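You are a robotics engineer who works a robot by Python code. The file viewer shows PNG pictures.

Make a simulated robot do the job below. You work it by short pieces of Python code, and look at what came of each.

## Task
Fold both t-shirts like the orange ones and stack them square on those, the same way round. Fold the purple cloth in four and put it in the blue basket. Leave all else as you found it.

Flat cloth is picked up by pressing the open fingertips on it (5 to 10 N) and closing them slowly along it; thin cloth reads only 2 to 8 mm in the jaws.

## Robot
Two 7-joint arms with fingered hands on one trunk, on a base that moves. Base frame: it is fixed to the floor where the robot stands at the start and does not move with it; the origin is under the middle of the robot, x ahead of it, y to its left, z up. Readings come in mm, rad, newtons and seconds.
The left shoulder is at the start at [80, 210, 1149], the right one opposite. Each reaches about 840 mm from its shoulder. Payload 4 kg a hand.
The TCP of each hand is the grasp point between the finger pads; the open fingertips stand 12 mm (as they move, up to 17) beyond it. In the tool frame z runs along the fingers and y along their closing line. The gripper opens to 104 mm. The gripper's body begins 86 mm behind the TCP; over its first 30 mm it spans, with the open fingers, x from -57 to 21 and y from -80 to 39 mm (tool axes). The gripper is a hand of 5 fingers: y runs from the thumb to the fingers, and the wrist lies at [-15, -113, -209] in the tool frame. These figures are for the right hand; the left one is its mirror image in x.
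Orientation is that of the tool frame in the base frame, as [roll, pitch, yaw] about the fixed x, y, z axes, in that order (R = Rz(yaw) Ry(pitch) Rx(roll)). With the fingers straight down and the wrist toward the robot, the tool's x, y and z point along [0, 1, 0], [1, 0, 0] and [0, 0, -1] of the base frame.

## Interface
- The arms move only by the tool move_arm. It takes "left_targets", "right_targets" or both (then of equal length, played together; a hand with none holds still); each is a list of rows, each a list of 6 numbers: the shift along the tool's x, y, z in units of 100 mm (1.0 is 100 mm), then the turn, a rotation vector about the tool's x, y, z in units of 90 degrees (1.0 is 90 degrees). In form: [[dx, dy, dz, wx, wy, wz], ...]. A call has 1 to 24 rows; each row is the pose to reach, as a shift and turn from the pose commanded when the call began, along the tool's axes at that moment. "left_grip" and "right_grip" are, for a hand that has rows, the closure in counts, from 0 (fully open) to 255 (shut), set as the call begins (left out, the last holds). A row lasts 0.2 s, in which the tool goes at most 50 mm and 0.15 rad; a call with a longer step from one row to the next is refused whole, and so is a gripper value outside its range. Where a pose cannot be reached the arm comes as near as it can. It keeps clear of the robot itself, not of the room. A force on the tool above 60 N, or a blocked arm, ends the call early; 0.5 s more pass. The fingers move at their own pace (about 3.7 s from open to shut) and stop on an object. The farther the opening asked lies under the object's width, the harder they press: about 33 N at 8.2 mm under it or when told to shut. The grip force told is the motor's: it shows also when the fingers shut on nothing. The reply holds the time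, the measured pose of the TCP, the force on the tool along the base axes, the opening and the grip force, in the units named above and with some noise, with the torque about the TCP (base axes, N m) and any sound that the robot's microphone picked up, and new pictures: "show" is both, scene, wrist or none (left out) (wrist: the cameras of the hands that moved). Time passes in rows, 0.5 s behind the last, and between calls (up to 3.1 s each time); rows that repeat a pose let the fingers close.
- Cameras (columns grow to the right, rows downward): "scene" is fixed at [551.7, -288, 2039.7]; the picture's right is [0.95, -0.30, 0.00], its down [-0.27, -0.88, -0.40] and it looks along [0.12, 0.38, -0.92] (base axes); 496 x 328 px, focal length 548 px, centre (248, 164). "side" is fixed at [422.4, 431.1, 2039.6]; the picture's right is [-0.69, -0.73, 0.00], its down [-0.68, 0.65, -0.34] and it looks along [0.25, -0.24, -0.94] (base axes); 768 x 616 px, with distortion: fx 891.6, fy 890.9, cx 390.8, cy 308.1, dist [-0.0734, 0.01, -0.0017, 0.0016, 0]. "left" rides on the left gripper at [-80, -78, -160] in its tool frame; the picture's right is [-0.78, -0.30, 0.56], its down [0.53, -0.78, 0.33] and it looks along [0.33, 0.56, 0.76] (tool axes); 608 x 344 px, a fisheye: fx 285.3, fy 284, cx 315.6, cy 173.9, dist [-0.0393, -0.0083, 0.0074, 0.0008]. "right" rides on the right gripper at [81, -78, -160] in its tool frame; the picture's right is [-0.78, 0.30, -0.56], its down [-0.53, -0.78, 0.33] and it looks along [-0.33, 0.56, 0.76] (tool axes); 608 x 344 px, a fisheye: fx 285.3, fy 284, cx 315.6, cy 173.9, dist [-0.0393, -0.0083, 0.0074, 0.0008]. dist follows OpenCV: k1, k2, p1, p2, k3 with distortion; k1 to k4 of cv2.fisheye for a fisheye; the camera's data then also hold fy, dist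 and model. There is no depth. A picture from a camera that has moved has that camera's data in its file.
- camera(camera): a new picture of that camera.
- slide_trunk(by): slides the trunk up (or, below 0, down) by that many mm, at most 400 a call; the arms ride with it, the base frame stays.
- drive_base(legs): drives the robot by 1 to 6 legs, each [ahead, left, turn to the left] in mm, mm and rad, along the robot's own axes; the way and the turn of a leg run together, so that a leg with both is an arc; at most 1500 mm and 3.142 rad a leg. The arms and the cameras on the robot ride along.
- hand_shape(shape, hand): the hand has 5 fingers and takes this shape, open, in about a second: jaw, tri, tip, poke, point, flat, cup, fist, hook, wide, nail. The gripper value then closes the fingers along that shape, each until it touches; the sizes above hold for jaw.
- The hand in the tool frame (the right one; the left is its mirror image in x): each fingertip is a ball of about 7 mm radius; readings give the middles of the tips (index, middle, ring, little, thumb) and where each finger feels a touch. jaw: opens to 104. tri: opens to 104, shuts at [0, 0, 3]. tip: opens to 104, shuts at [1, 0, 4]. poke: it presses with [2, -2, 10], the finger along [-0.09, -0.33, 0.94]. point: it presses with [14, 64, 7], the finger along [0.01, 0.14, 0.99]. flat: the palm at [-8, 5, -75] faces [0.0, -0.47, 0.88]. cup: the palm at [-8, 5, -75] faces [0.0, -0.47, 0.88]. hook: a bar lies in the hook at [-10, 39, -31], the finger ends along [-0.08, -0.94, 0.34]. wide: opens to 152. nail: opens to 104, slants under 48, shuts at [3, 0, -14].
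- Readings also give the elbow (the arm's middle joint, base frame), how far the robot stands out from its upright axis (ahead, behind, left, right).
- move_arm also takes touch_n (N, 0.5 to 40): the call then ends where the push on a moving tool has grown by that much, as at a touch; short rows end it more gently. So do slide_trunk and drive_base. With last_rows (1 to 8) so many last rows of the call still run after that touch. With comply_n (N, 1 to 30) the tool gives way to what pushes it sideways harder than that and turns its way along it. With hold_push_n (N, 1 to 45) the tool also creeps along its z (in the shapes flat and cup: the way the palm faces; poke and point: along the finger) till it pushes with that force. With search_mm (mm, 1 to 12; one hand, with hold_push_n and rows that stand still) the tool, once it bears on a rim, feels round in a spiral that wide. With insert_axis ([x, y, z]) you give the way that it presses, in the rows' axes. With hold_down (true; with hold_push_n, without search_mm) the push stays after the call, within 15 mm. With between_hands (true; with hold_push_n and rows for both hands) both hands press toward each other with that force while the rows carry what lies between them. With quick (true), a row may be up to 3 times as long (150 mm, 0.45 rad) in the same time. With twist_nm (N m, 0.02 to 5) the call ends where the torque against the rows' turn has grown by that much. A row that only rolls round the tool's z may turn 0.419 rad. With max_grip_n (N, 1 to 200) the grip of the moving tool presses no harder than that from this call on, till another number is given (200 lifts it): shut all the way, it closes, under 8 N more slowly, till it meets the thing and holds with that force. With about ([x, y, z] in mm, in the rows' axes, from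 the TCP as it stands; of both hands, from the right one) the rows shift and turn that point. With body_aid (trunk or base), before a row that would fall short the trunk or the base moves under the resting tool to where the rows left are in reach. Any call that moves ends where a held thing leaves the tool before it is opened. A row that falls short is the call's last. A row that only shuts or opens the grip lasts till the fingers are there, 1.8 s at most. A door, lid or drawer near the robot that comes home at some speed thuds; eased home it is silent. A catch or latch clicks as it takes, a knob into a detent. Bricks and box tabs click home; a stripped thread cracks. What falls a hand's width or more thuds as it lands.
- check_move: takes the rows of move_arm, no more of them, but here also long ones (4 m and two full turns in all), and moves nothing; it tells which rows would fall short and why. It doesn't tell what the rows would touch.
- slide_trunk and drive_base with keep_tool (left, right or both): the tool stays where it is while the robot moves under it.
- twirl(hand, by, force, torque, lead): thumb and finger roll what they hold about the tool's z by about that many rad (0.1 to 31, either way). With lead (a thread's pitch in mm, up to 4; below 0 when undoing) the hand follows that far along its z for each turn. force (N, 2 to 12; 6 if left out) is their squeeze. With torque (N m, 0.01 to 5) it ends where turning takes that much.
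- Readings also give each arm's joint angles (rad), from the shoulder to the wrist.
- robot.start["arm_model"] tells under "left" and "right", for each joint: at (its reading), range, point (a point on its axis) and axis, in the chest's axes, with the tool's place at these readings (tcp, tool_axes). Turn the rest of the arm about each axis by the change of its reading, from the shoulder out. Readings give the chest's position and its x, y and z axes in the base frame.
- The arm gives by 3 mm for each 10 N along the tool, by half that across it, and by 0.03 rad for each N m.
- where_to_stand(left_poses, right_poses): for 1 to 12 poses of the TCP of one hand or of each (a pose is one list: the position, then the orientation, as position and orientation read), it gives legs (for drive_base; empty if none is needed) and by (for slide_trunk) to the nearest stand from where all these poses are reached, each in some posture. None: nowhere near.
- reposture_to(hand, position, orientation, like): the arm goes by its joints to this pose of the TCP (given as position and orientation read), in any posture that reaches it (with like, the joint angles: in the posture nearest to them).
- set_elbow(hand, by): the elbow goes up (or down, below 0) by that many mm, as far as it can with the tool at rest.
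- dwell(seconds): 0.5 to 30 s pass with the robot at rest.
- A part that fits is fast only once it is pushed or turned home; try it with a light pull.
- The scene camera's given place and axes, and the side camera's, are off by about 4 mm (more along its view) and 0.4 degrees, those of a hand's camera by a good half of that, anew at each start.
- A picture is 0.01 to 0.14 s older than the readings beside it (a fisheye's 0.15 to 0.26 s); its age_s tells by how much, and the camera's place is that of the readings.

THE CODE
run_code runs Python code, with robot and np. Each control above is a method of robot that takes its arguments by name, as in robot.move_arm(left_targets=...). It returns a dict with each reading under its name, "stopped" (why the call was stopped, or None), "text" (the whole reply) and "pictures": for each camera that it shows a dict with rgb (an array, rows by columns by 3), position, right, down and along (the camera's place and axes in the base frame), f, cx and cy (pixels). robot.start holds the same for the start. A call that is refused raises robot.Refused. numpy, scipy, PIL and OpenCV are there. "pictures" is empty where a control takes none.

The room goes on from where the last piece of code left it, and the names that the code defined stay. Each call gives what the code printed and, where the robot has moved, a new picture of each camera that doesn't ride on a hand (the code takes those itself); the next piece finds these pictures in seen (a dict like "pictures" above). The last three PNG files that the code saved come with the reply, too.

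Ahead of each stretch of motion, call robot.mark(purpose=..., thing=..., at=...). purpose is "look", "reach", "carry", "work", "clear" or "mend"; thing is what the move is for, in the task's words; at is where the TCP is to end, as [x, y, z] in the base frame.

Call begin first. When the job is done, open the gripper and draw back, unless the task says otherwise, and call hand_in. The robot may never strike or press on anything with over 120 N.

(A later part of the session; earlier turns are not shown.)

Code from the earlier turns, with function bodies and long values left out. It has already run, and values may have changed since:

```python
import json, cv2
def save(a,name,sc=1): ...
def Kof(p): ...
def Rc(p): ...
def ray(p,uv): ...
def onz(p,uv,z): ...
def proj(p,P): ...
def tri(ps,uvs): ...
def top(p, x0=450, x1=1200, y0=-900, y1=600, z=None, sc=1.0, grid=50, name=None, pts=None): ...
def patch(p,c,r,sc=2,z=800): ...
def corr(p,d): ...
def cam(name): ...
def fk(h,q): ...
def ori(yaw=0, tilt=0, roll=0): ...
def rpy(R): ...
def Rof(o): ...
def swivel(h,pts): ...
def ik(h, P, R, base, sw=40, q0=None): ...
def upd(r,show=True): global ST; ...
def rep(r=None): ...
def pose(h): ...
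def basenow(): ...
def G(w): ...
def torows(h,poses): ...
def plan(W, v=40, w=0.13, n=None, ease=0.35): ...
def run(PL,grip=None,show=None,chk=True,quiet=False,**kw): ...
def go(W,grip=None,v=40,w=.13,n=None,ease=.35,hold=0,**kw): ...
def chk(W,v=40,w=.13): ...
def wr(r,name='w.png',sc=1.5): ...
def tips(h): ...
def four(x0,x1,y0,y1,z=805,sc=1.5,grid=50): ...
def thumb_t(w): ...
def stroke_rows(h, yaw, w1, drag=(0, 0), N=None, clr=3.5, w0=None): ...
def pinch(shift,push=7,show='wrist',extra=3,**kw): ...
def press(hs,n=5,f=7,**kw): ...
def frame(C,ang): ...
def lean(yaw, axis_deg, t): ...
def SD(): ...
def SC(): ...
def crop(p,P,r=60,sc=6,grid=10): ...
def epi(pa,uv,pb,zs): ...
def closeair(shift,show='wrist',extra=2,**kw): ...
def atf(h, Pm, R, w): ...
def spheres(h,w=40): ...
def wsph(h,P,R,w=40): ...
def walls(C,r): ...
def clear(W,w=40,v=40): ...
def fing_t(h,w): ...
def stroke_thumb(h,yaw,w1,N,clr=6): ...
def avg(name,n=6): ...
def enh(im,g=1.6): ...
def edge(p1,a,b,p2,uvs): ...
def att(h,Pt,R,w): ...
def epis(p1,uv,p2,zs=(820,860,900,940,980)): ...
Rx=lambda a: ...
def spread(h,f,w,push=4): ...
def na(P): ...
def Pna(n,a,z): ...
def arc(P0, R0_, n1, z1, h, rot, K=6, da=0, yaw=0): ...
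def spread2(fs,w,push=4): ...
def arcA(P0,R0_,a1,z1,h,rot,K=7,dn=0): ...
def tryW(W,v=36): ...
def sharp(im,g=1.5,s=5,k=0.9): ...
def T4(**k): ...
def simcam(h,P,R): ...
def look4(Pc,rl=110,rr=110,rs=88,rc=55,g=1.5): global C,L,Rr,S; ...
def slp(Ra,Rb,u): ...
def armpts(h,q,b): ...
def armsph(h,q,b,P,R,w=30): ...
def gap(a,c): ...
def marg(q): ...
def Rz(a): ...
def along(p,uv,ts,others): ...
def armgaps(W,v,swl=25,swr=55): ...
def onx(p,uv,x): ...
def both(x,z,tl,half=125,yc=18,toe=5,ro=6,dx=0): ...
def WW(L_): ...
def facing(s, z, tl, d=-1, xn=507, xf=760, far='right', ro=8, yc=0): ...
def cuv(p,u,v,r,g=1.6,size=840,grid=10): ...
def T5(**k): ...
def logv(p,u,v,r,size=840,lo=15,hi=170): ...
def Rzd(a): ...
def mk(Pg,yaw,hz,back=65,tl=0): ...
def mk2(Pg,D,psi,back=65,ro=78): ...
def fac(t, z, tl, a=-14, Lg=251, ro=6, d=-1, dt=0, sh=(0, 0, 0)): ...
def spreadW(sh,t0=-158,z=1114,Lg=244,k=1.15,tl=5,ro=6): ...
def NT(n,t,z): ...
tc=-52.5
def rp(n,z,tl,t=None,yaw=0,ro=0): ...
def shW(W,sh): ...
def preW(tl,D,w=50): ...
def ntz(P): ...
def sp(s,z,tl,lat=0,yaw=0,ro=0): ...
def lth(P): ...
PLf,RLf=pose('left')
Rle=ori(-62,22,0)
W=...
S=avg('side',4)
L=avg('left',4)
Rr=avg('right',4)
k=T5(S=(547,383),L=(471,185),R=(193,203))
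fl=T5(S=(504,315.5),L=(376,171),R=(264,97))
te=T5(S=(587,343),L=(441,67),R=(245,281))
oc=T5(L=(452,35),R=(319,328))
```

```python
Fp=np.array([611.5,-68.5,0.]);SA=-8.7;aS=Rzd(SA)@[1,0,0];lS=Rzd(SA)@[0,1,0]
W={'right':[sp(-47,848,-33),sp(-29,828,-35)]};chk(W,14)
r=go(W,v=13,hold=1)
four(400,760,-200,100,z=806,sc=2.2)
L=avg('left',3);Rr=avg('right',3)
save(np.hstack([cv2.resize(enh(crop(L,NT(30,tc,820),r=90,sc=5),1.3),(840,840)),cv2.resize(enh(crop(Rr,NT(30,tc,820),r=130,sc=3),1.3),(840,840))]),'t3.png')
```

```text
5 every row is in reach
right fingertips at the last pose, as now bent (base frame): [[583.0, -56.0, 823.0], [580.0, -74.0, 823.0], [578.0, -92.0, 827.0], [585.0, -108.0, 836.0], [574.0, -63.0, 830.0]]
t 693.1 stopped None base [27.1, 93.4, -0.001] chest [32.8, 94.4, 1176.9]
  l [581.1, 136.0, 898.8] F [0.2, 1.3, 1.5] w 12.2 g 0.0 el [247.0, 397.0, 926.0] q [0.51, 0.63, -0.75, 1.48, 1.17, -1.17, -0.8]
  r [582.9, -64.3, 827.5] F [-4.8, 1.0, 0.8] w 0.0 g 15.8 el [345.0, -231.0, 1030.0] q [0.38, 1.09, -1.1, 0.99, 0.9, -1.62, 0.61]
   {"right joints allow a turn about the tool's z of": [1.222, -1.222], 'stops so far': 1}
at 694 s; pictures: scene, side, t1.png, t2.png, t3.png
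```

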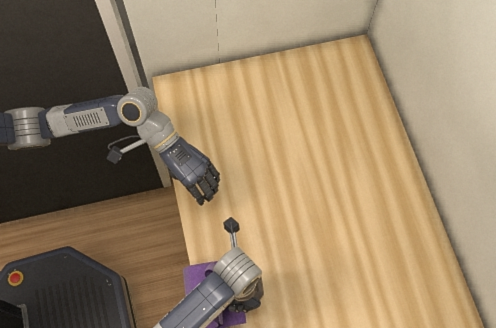

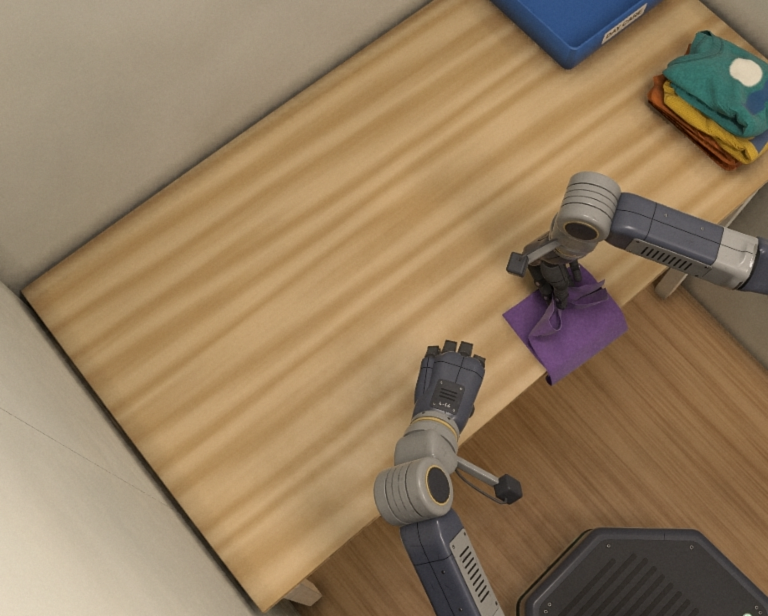

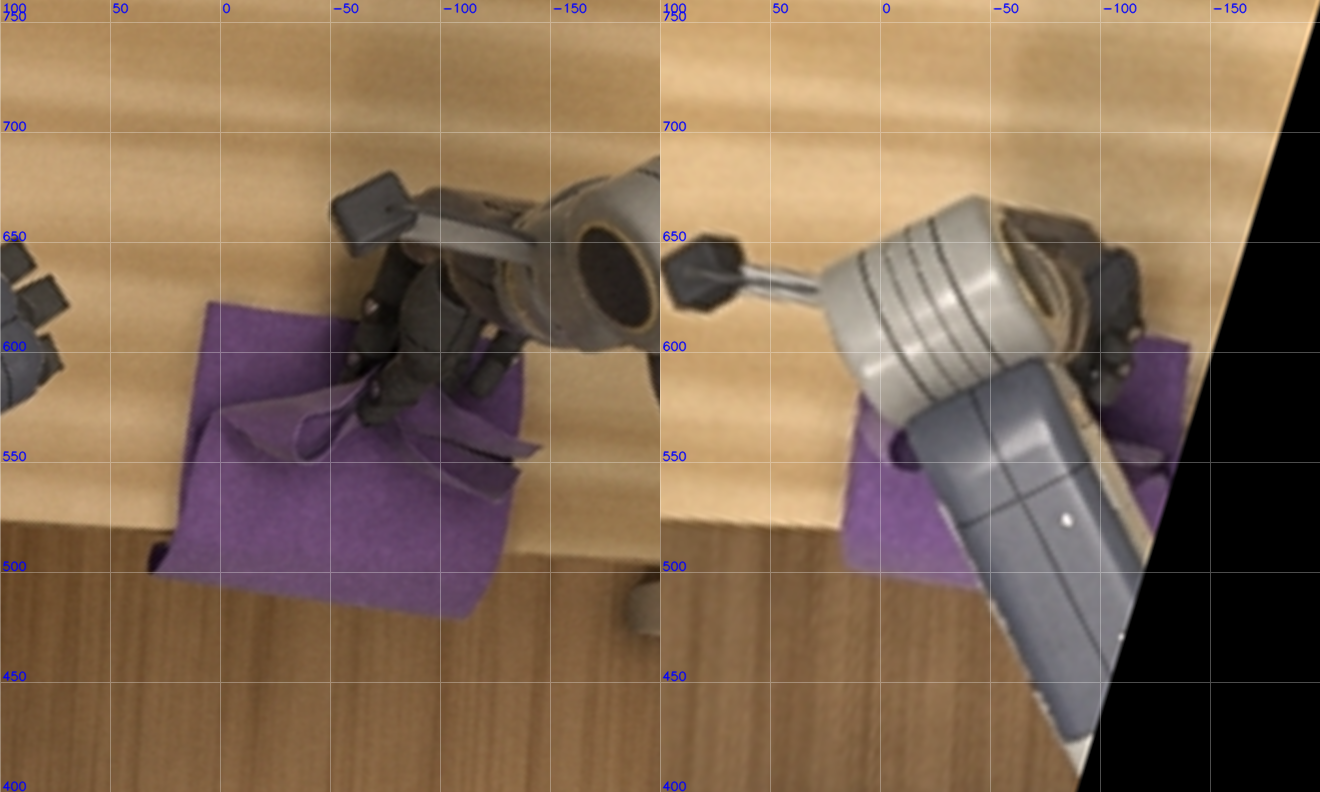

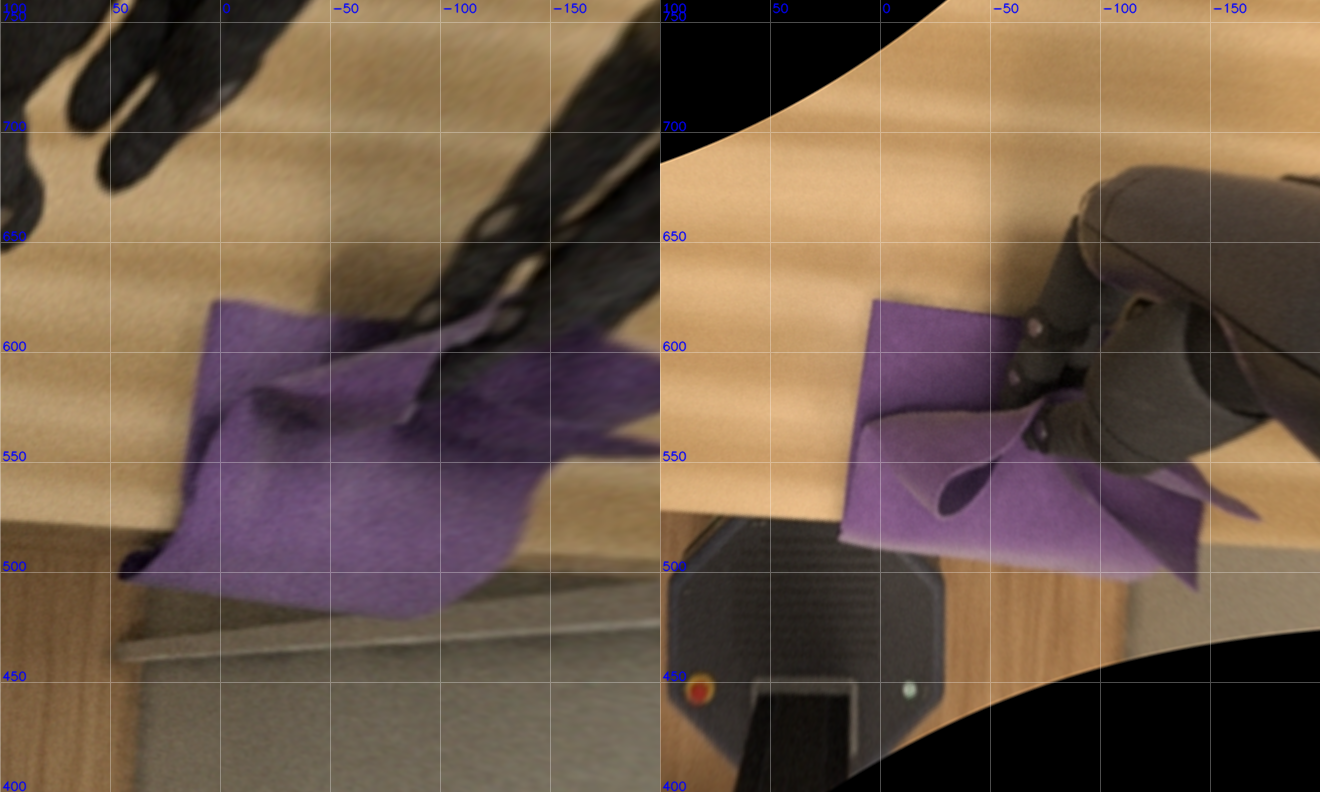

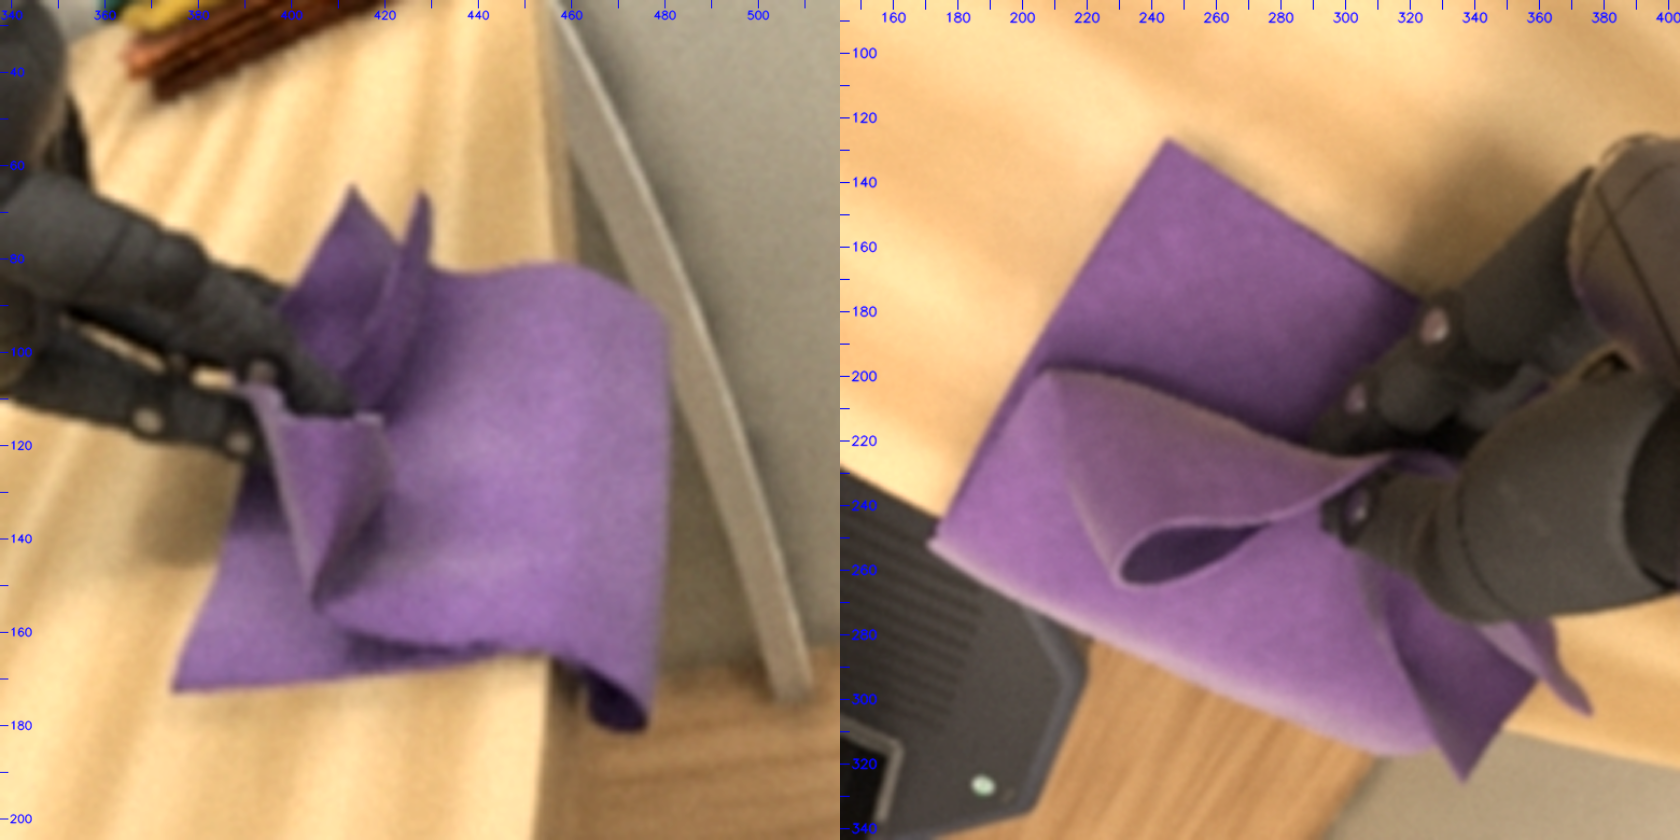

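```python
W={'right':[sp(-20,829,-35),sp(5,831,-33),sp(28,845,-26),sp(35,890,-12)]}
PL=plan(W,13,ease=.5);PL={h:[pose(h)]*2+v for h,v in PL.items()}
robot.mark(purpose='clear',thing='purple cloth',at=W['right'][-1][0].round(0).tolist())
r=run(PL,grip={'right':22})
```

```text
t 697.0 stopped None base [27.1, 93.4, -0.001] chest [32.5, 94.2, 1177.4]
  l [581.0, 135.8, 898.9] F [0.5, 1.1, 1.6] w 12.2 g 0.0 el [247.0, 397.0, 927.0] q [0.51, 0.63, -0.75, 1.48, 1.17, -1.17, -0.8]
  r [645.4, -72.9, 890.3] F [-2.1, 0.4, 0.5] w 23.4 g 0.0 el [341.0, -253.0, 1045.0] q [0.46, 1.14, -1.13, 1.22, 0.72, -1.46, 0.72]
   {"right joints allow a turn about the tool's z of": [1.396, -1.571], 'stops so far': 1}
at 697 s; pictures: scene, side
```

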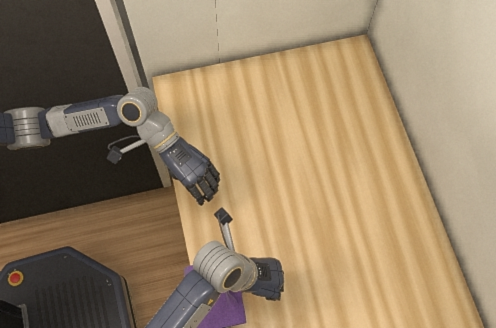

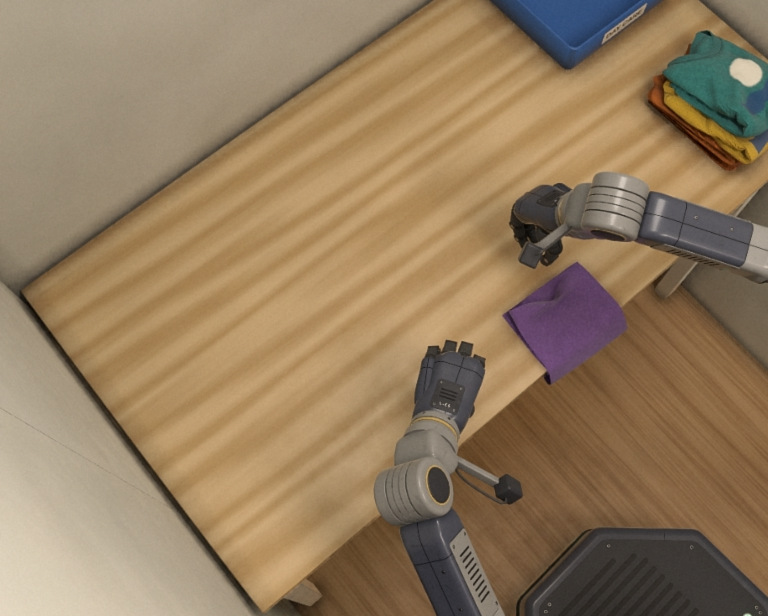

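```python
four(400,760,-200,100,z=808,sc=2.2)
L=avg('left',3);Rr=avg('right',3)
save(np.hstack([cv2.resize(enh(crop(L,NT(30,tc,810),r=90,sc=5),1.3),(840,840)),cv2.resize(enh(crop(Rr,NT(30,tc,810),r=130,sc=3),1.3),(840,840))]),'t3.png')
```

```text
at 697 s; pictures: t1.png, t2.png, t3.png
```

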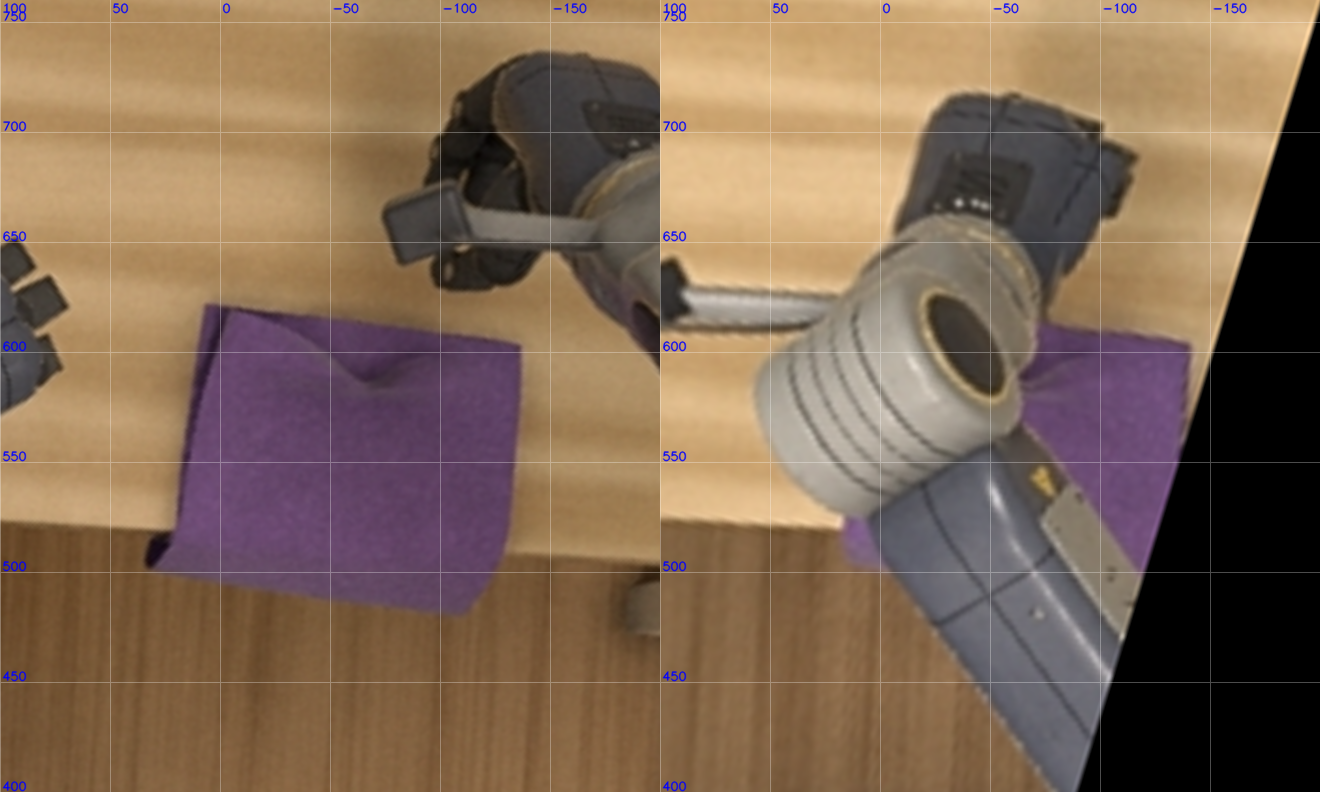

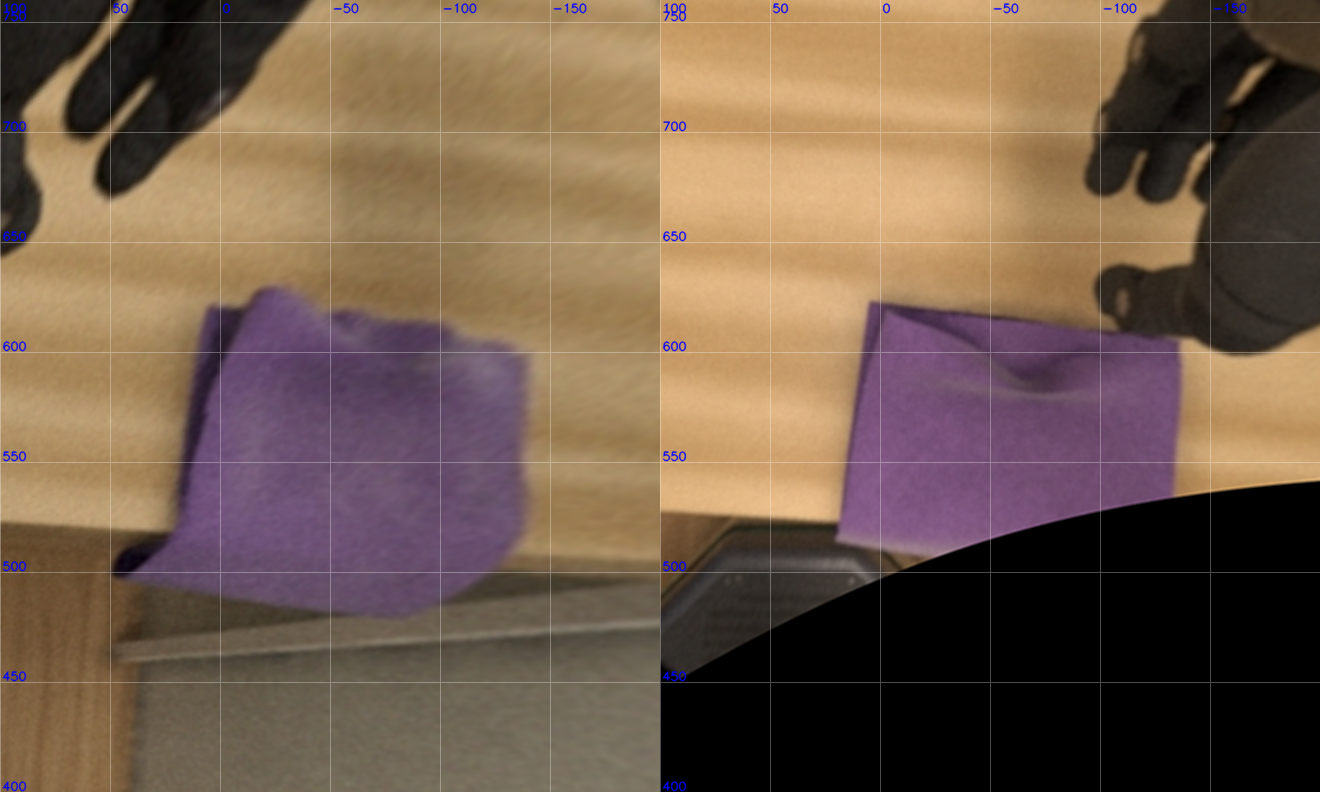

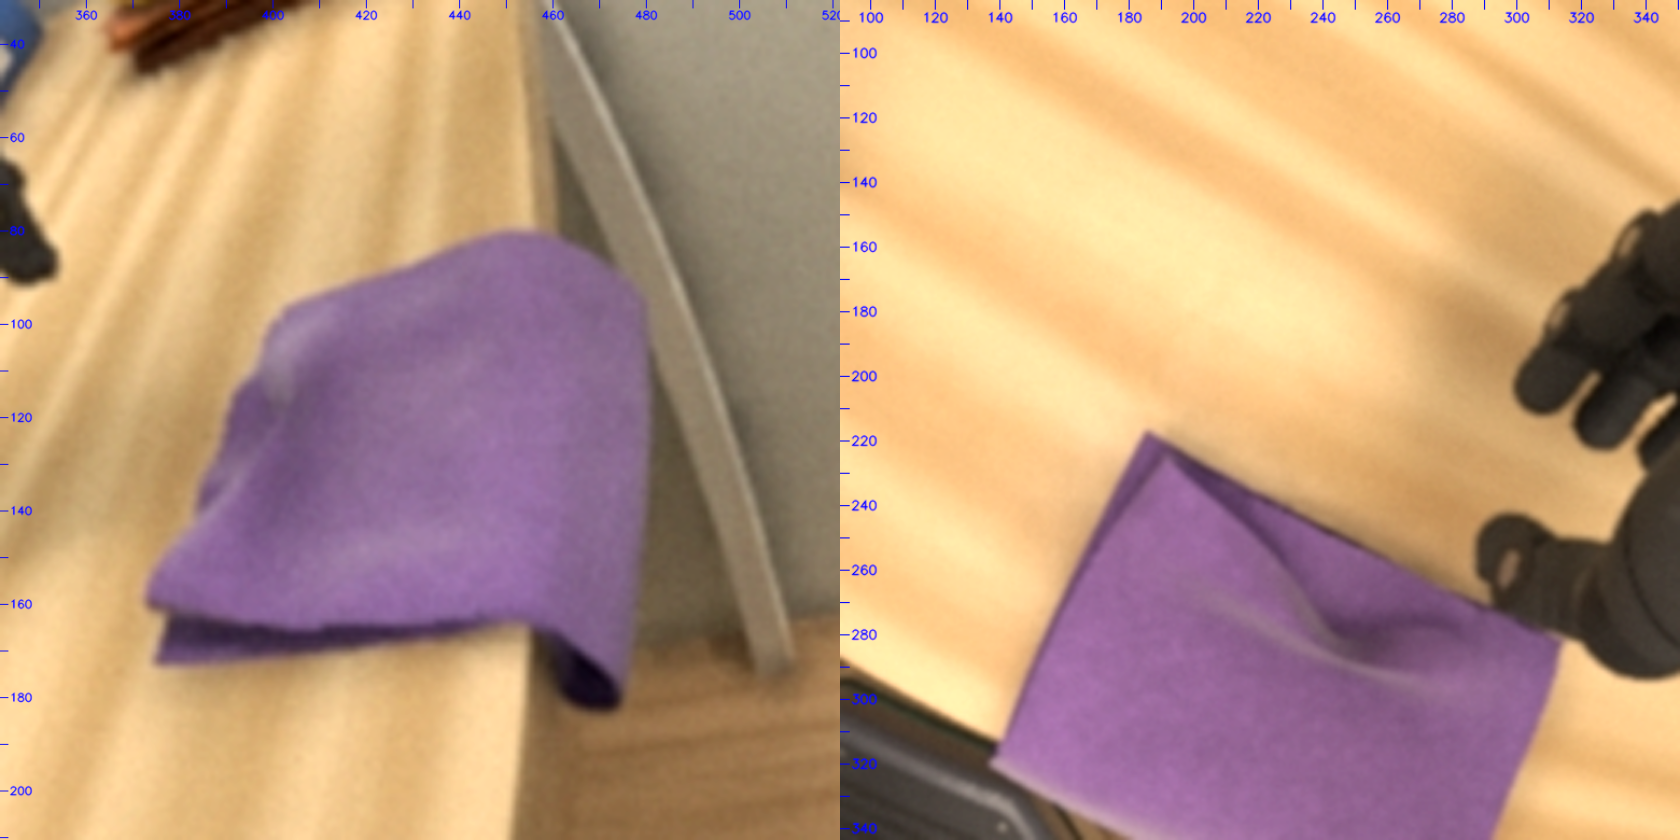

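```python
S=avg('side',4);L=avg('left',4)
save(np.hstack([cuv(S,585,340,60,1.7),cuv(L,450,135,60,1.6)]),'t1.png')
tc2=-52
for tl,w in[(35,80),(38,78),(42,72),(45,70)]:
    Rp=ori(-7,tl,0)
    W={'right':[(NT(50,-62,905),ori(-8,5,0)),(NT(-25,-55,880),ori(-7,25,0)),att('right',NT(-70,tc2,765),Rp,w),att('right',NT(-11,tc2,755),Rp,w),att('right',NT(-12,tc2,800),Rp,w),att('right',NT(-12,tc2,800),Rp,0),(NT(10,tc2,880),ori(-7,25,0)),(NT(50,tc2,990),ori(-7,12,0))]}
    print(tl,end=' ');tryW(W,36)
```

```text
35 18 every row is in reach
38 18 every row is in reach
42 21 every row is in reach
45 20 every row is in reach
at 697 s; pictures: scene, side, t1.png
```

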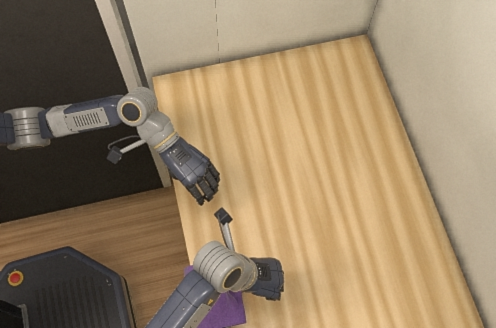

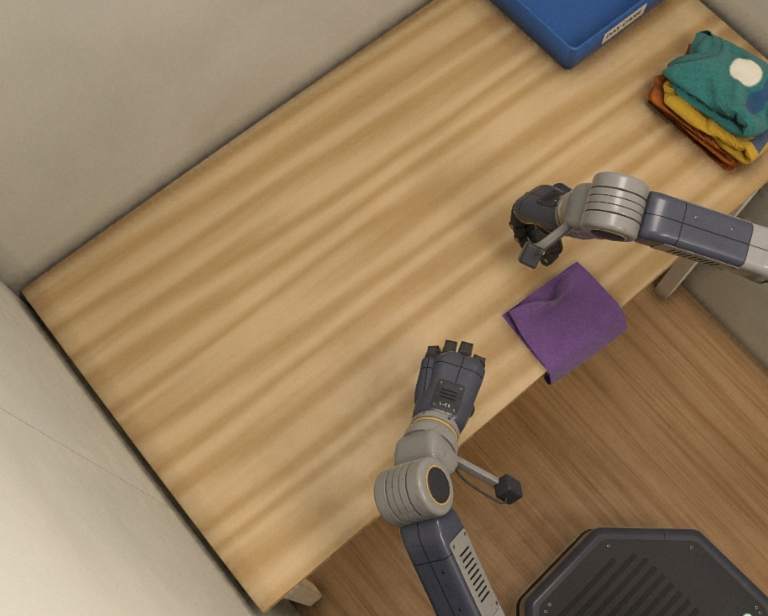

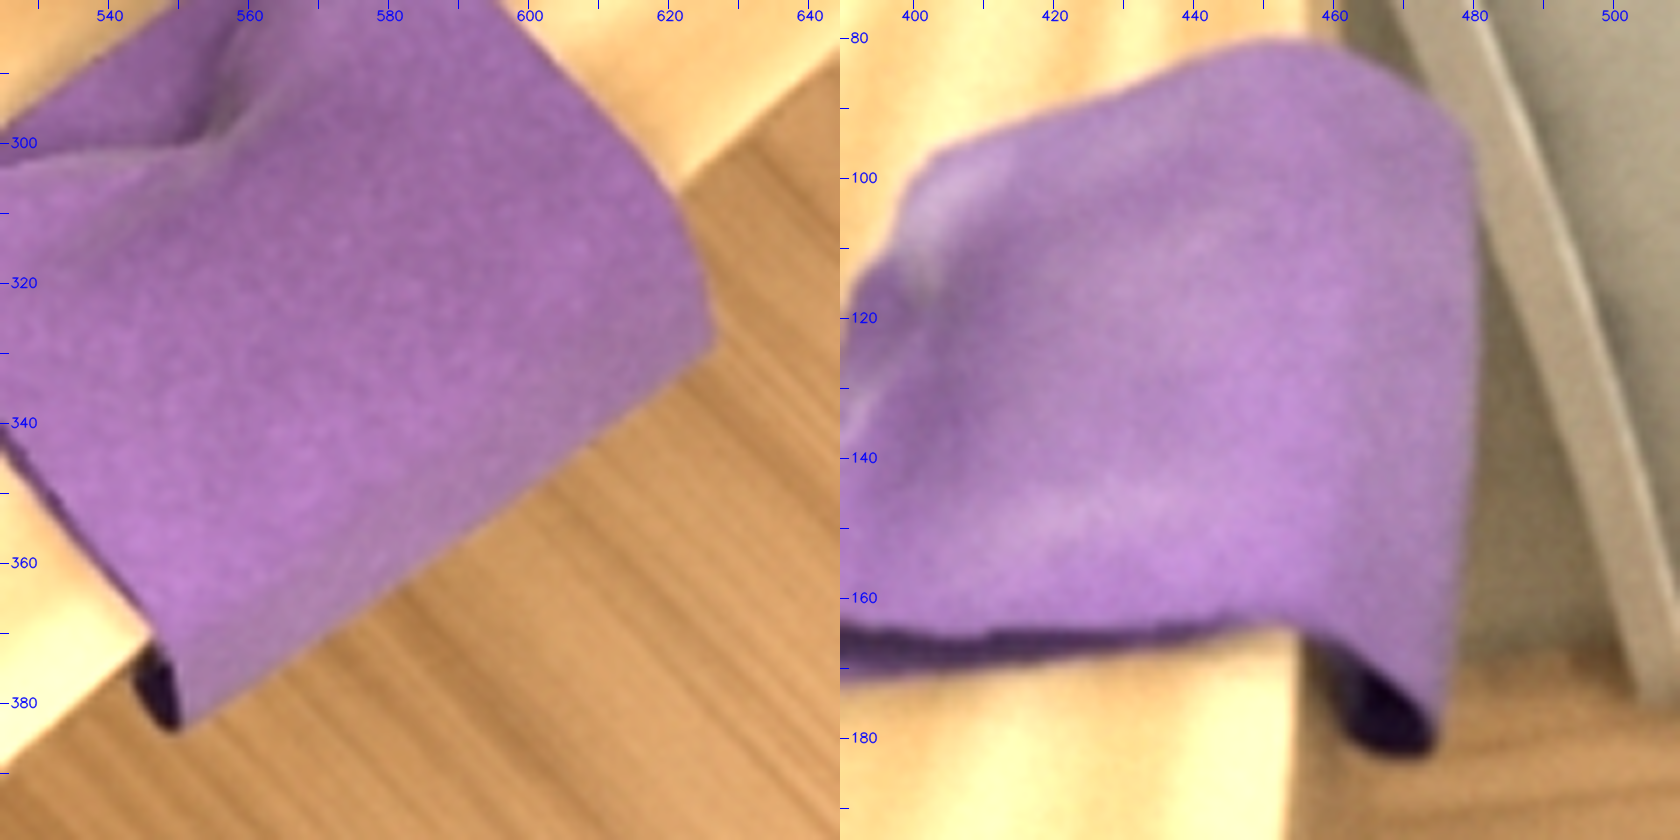

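```python
for tl,w in[(50,88),(47,90),(45,92)]:
    Rp=ori(-7,tl,0)
    W={'right':[(NT(55,-62,905),ori(-8,6,0)),(NT(-20,-55,882),ori(-7,28,0)),att('right',NT(-72,tc2,762),Rp,w),att('right',NT(-11,tc2,755),Rp,w),att('right',NT(-11,tc2,800),Rp,w),att('right',NT(-12,tc2,800),Rp,0),(NT(10,tc2,880),ori(-7,25,0)),(NT(50,tc2,990),ori(-7,12,0)),(NT(110,tc2,1000),ori(-7,-10,0))]}
    print(tl,end=' ');tryW(W,36)
```

```text
50 23 every row is in reach
47 24 every row is in reach
45 24 every row is in reach
at 697 s; pictures: scene, side
```

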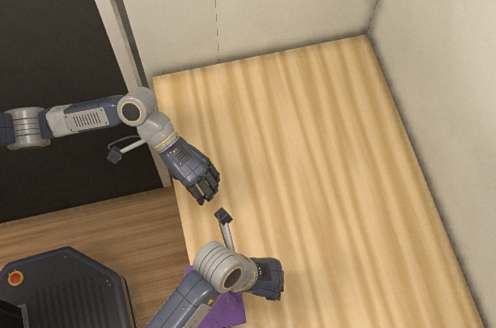

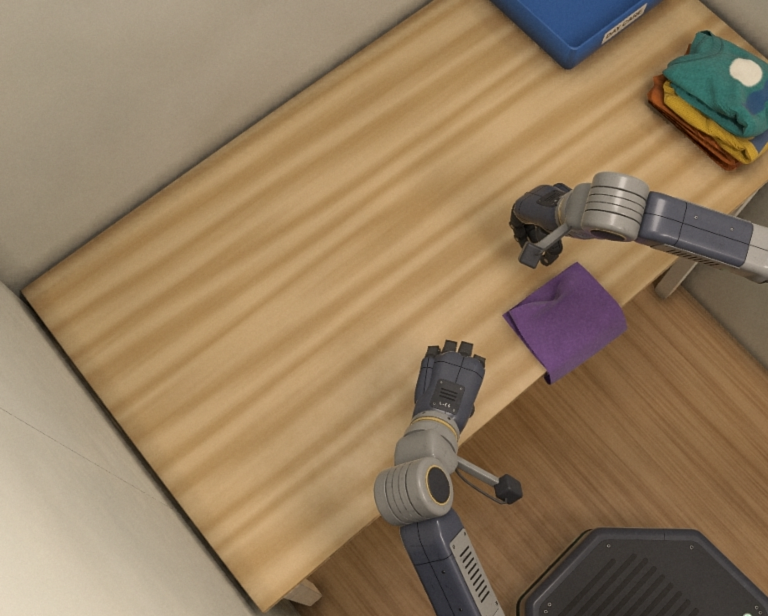

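```python
Rp=ori(-7,48,0);w=90
W={'right':[(NT(55,-62,905),ori(-8,6,0)),(NT(-20,-55,882),ori(-7,28,0)),att('right',NT(-68,tc2,760),Rp,w)]}
robot.mark(purpose='reach',thing='purple cloth',at=NT(-8,tc2,808).round(0).tolist())
r=go(W,grip={'right':w},v=26,hold=1)
look4(NT(-15,tc2,785),rl=70,rr=120,rs=60,rc=45,g=1.6)
print(ntz(tips('right')))
```

```text
t 699.6 stopped None base [27.1, 93.4, -0.001] chest [31.6, 94.3, 1177.6]
  l [581.1, 135.9, 898.8] F [-1.1, 0.2, 1.3] w 12.2 g 0.1 el [247.0, 397.0, 927.0] q [0.51, 0.63, -0.75, 1.47, 1.17, -1.17, -0.8]
  r [482.4, -52.2, 800.0] F [1.1, 0.5, -1.2] w 90.4 g 0.0 el [156.0, -309.0, 952.0] q [1.27, 0.66, -2.53, 1.73, -1.19, -1.32, 1.94]
   {"right joints allow a turn about the tool's z of": [3.491, -2.269], 'stops so far': 1}
[[  3.8 -50.4 836.5]
 [  2.8 -66.9 836.7]
 [ -1.1 -82.9 839. ]
 [-13.6 -98.6 849.9]
 [-65.6 -52.7 757.9]]
at 700 s; pictures: scene, side, t1.png, t2.png
```

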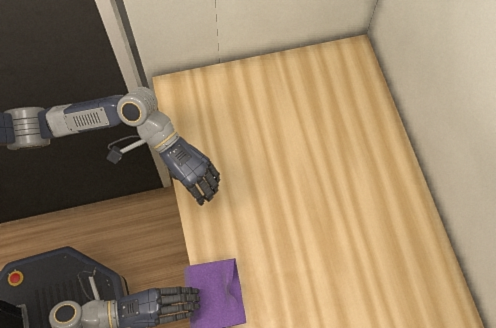

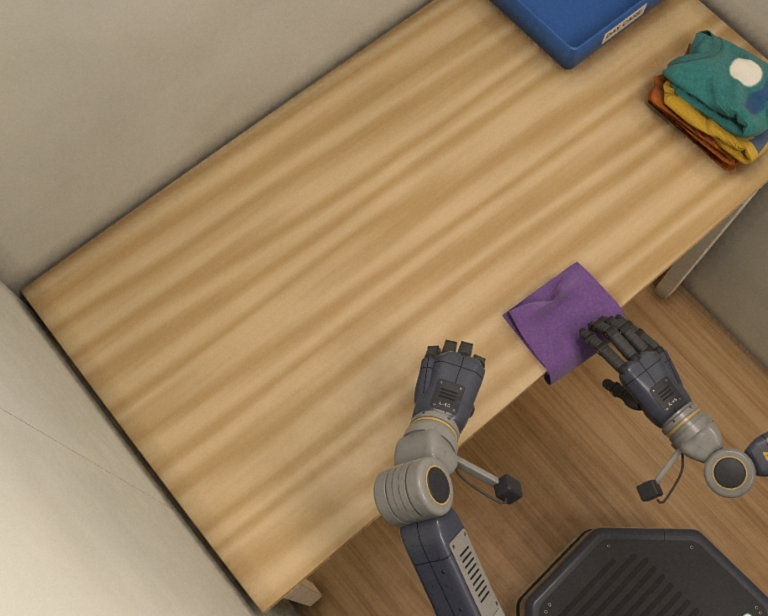

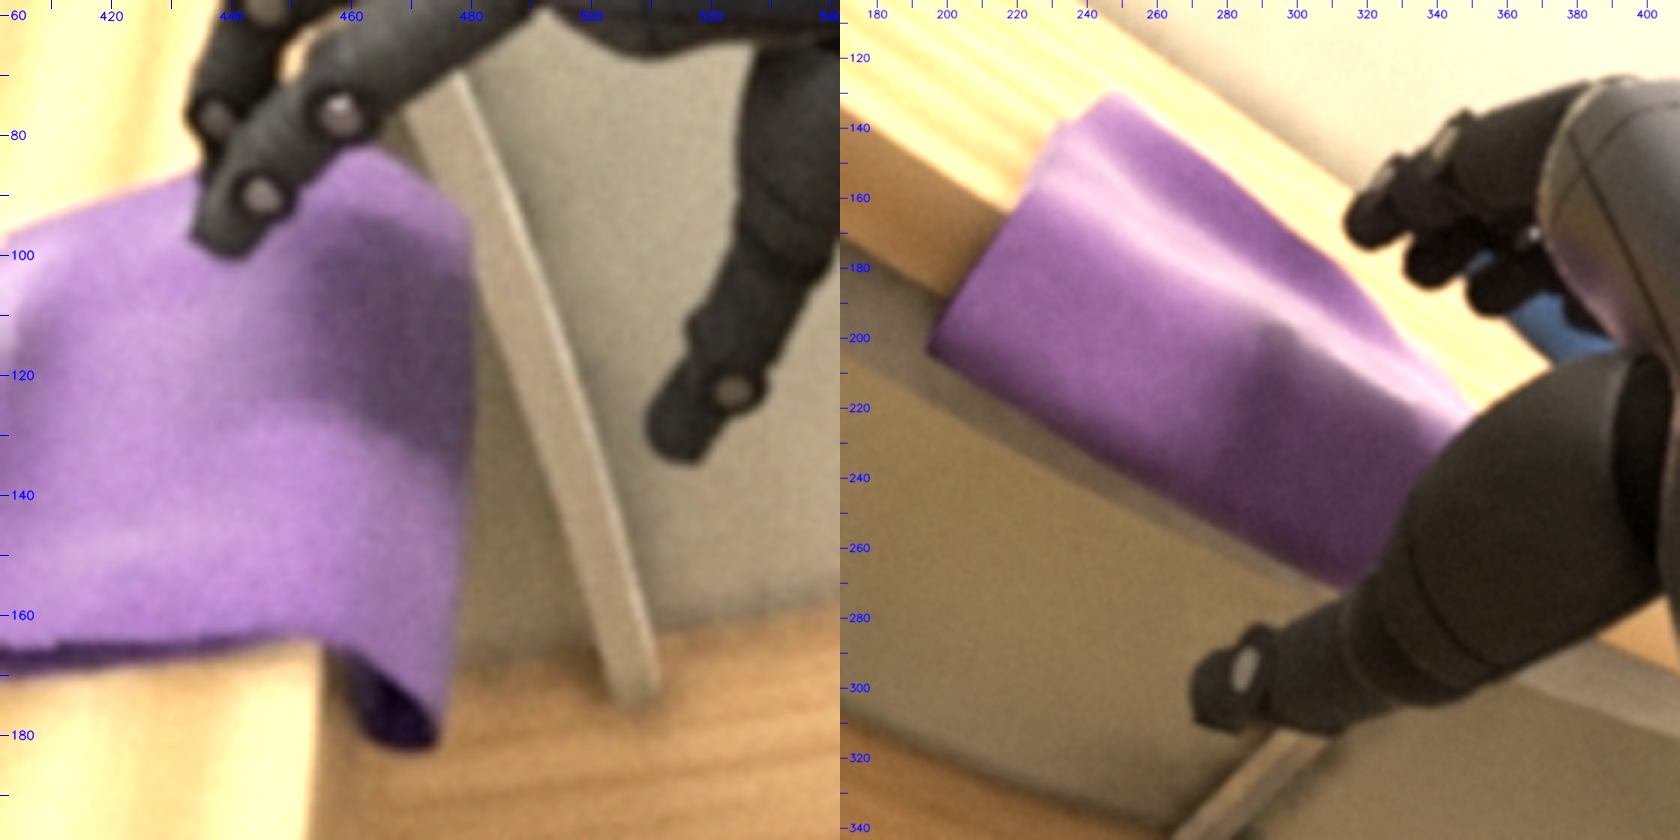

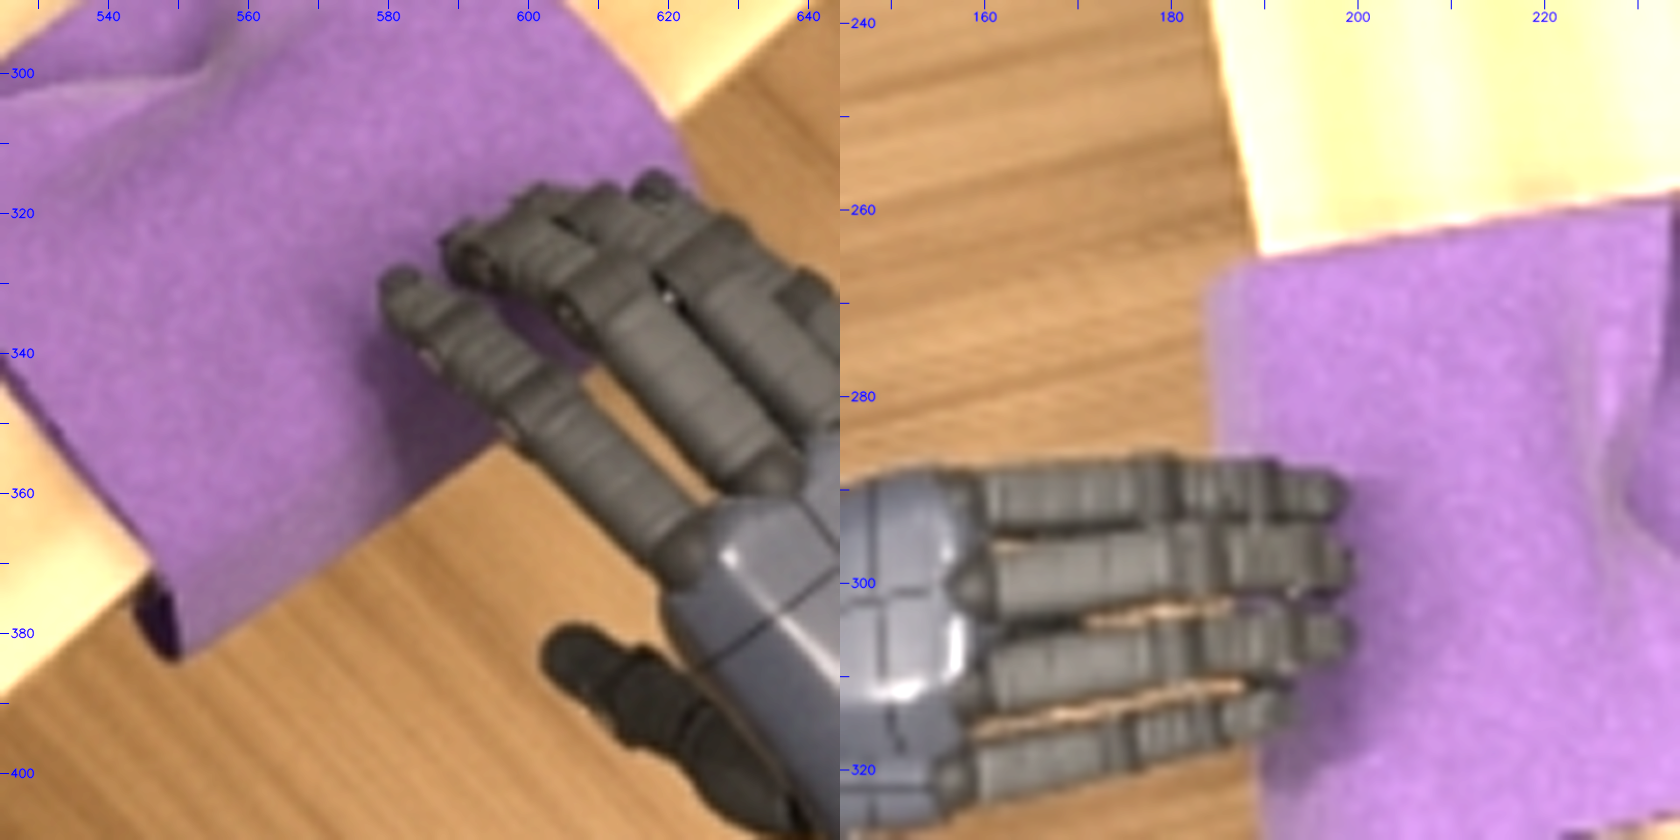

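```python
j=T5(L=(524,123),R=(285,294));print('joint',ntz(j),'tip',ntz(tips('right')[4]))
print('outer (S-R)',ntz(edge(S,(551,384),(597,352),Rr,[(196,203),(230,223),(260,241),(290,259),(312,272)])))
print('outer (L-R)',ntz(edge(L,(475,178),(480,120),Rr,[(196,203),(230,223),(260,241),(290,259),(312,272)])))
PRt,RRt=pose('right');print(Rr['position'],ntz(np.array(Rr['position'])))
```

```text
{'L': (524, 123), 'R': (285, 294)} [433. -39. 776.] [4.7 4.7] to right grip 57.0 {'S': [613.0, 390.0], 'C': [160.0, 303.0]}
joint [[-83.6 -44.1 775.7]] tip [[-65.6 -52.7 757.9]]
outer (S-R) [[-16.7  17.4 765.7]
 [-19.8 -10.4 766.9]
 [-22.4 -35.7 766.8]
 [-25.2 -62.9 765.9]
 [-27.4 -84.6 764.8]]
outer (L-R) [[-10.7  16.7 763. ]
 [-13.9 -11.9 764.2]
 [-16.4 -38.2 764.1]
 [-18.7 -66.6 762.9]
 [-20.5 -89.5 761.4]]
[321.6  48.3 847.9] [[-199.9   36.9  847.9]]
at 700 s; pictures: none, as the robot has not moved
```

```python
for tl,w in[(64,60),(60,63),(56,67),(52,72)]:
    Rq=ori(-7,tl,0)
    W={'right':[att('right',NT(-50,tc2,753),Rq,w),att('right',NT(-10,tc2,753),Rq,w),att('right',NT(-11,tc2,802),Rq,w),att('right',NT(-12,tc2,802),Rq,0),(NT(5,tc2,880),ori(-7,35,0)),(NT(50,tc2,990),ori(-7,12,0)),(NT(110,tc2,1000),ori(-7,-10,0))]}
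    print(tl,end=' ');tryW(W,26)
```

```text
64 21 every row is in reach
60 21 every row is in reach
56 21 every row is in reach
52 20 every row is in reach
at 700 s; pictures: scene, side
```

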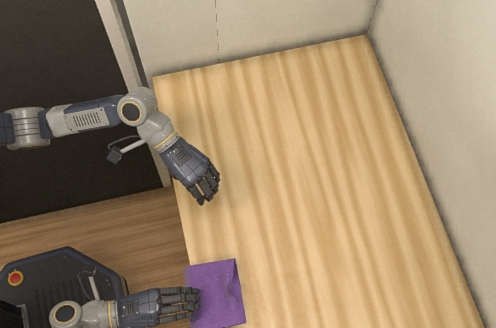

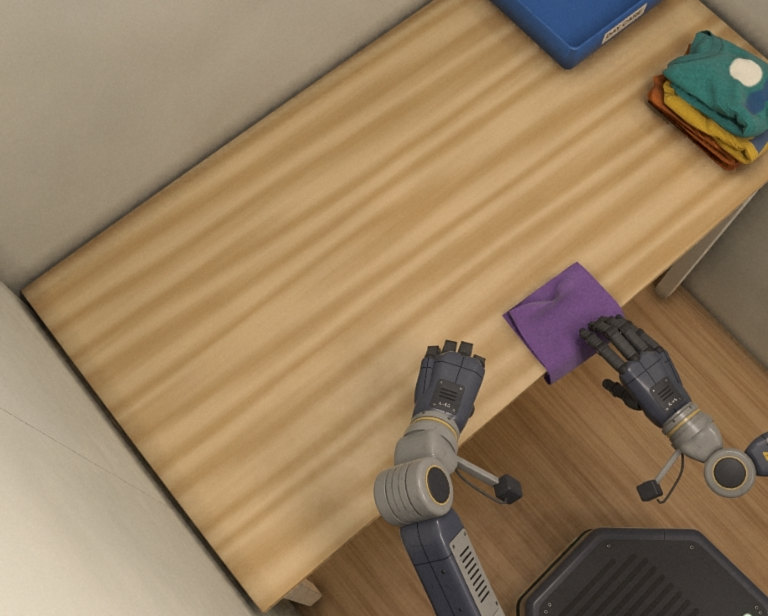

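```python
Rq=ori(-7,64,0);w=66
W={'right':[att('right',NT(-52,tc2,752.5),Rq,w),att('right',NT(-25,tc2,752),Rq,w),att('right',NT(-6,tc2,752),Rq,w)]}
r=go(W,grip={'right':w},v=13,ease=.4,quiet=True)
print(ntz(tips('right')),r['right_contact_force'])
W={'right':[att('right',NT(n,tc2,z),Rq,w) for n,z in[(-7,759),(-12,768),(-15,780),(-14,792),(-12,803)]]}
r=go(W,v=9,ease=.3,hold=1)
look4(NT(-15,tc2,805),rl=70,rr=120,rs=60,rc=45,g=1.6)
print(ntz(tips('right')))
```

```text
[[ 31.6 -49.2 824.8]
 [ 30.5 -66.7 825. ]
 [ 26.7 -81.9 826.8]
 [ 15.6 -97.4 833.3]
 [ -5.  -52.9 751.3]] [-1.4, -1.6, -0.7]
t 702.9 stopped None base [27.1, 93.4, -0.001] chest [31.7, 94.3, 1177.9]
  l [581.0, 135.9, 898.8] F [-0.5, 0.4, 2.0] w 12.2 g 0.0 el [247.0, 397.0, 927.0] q [0.51, 0.63, -0.75, 1.47, 1.17, -1.17, -0.8]
  r [519.9, -53.0, 840.9] F [0.0, 0.1, -0.2] w 68.8 g 0.0 el [192.0, -298.0, 954.0] q [1.07, 0.68, -2.4, 1.58, -1.36, -1.46, 2.09]
   {"right joints allow a turn about the tool's z of": [3.84, -5.061], 'stops so far': 1}
[[ 25.3 -48.  875.7]
 [ 24.3 -65.6 875.9]
 [ 20.5 -80.8 877.7]
 [  9.4 -96.3 884.2]
 [-11.3 -51.8 802.2]]
at 703 s; pictures: scene, side, t1.png, t2.png
```

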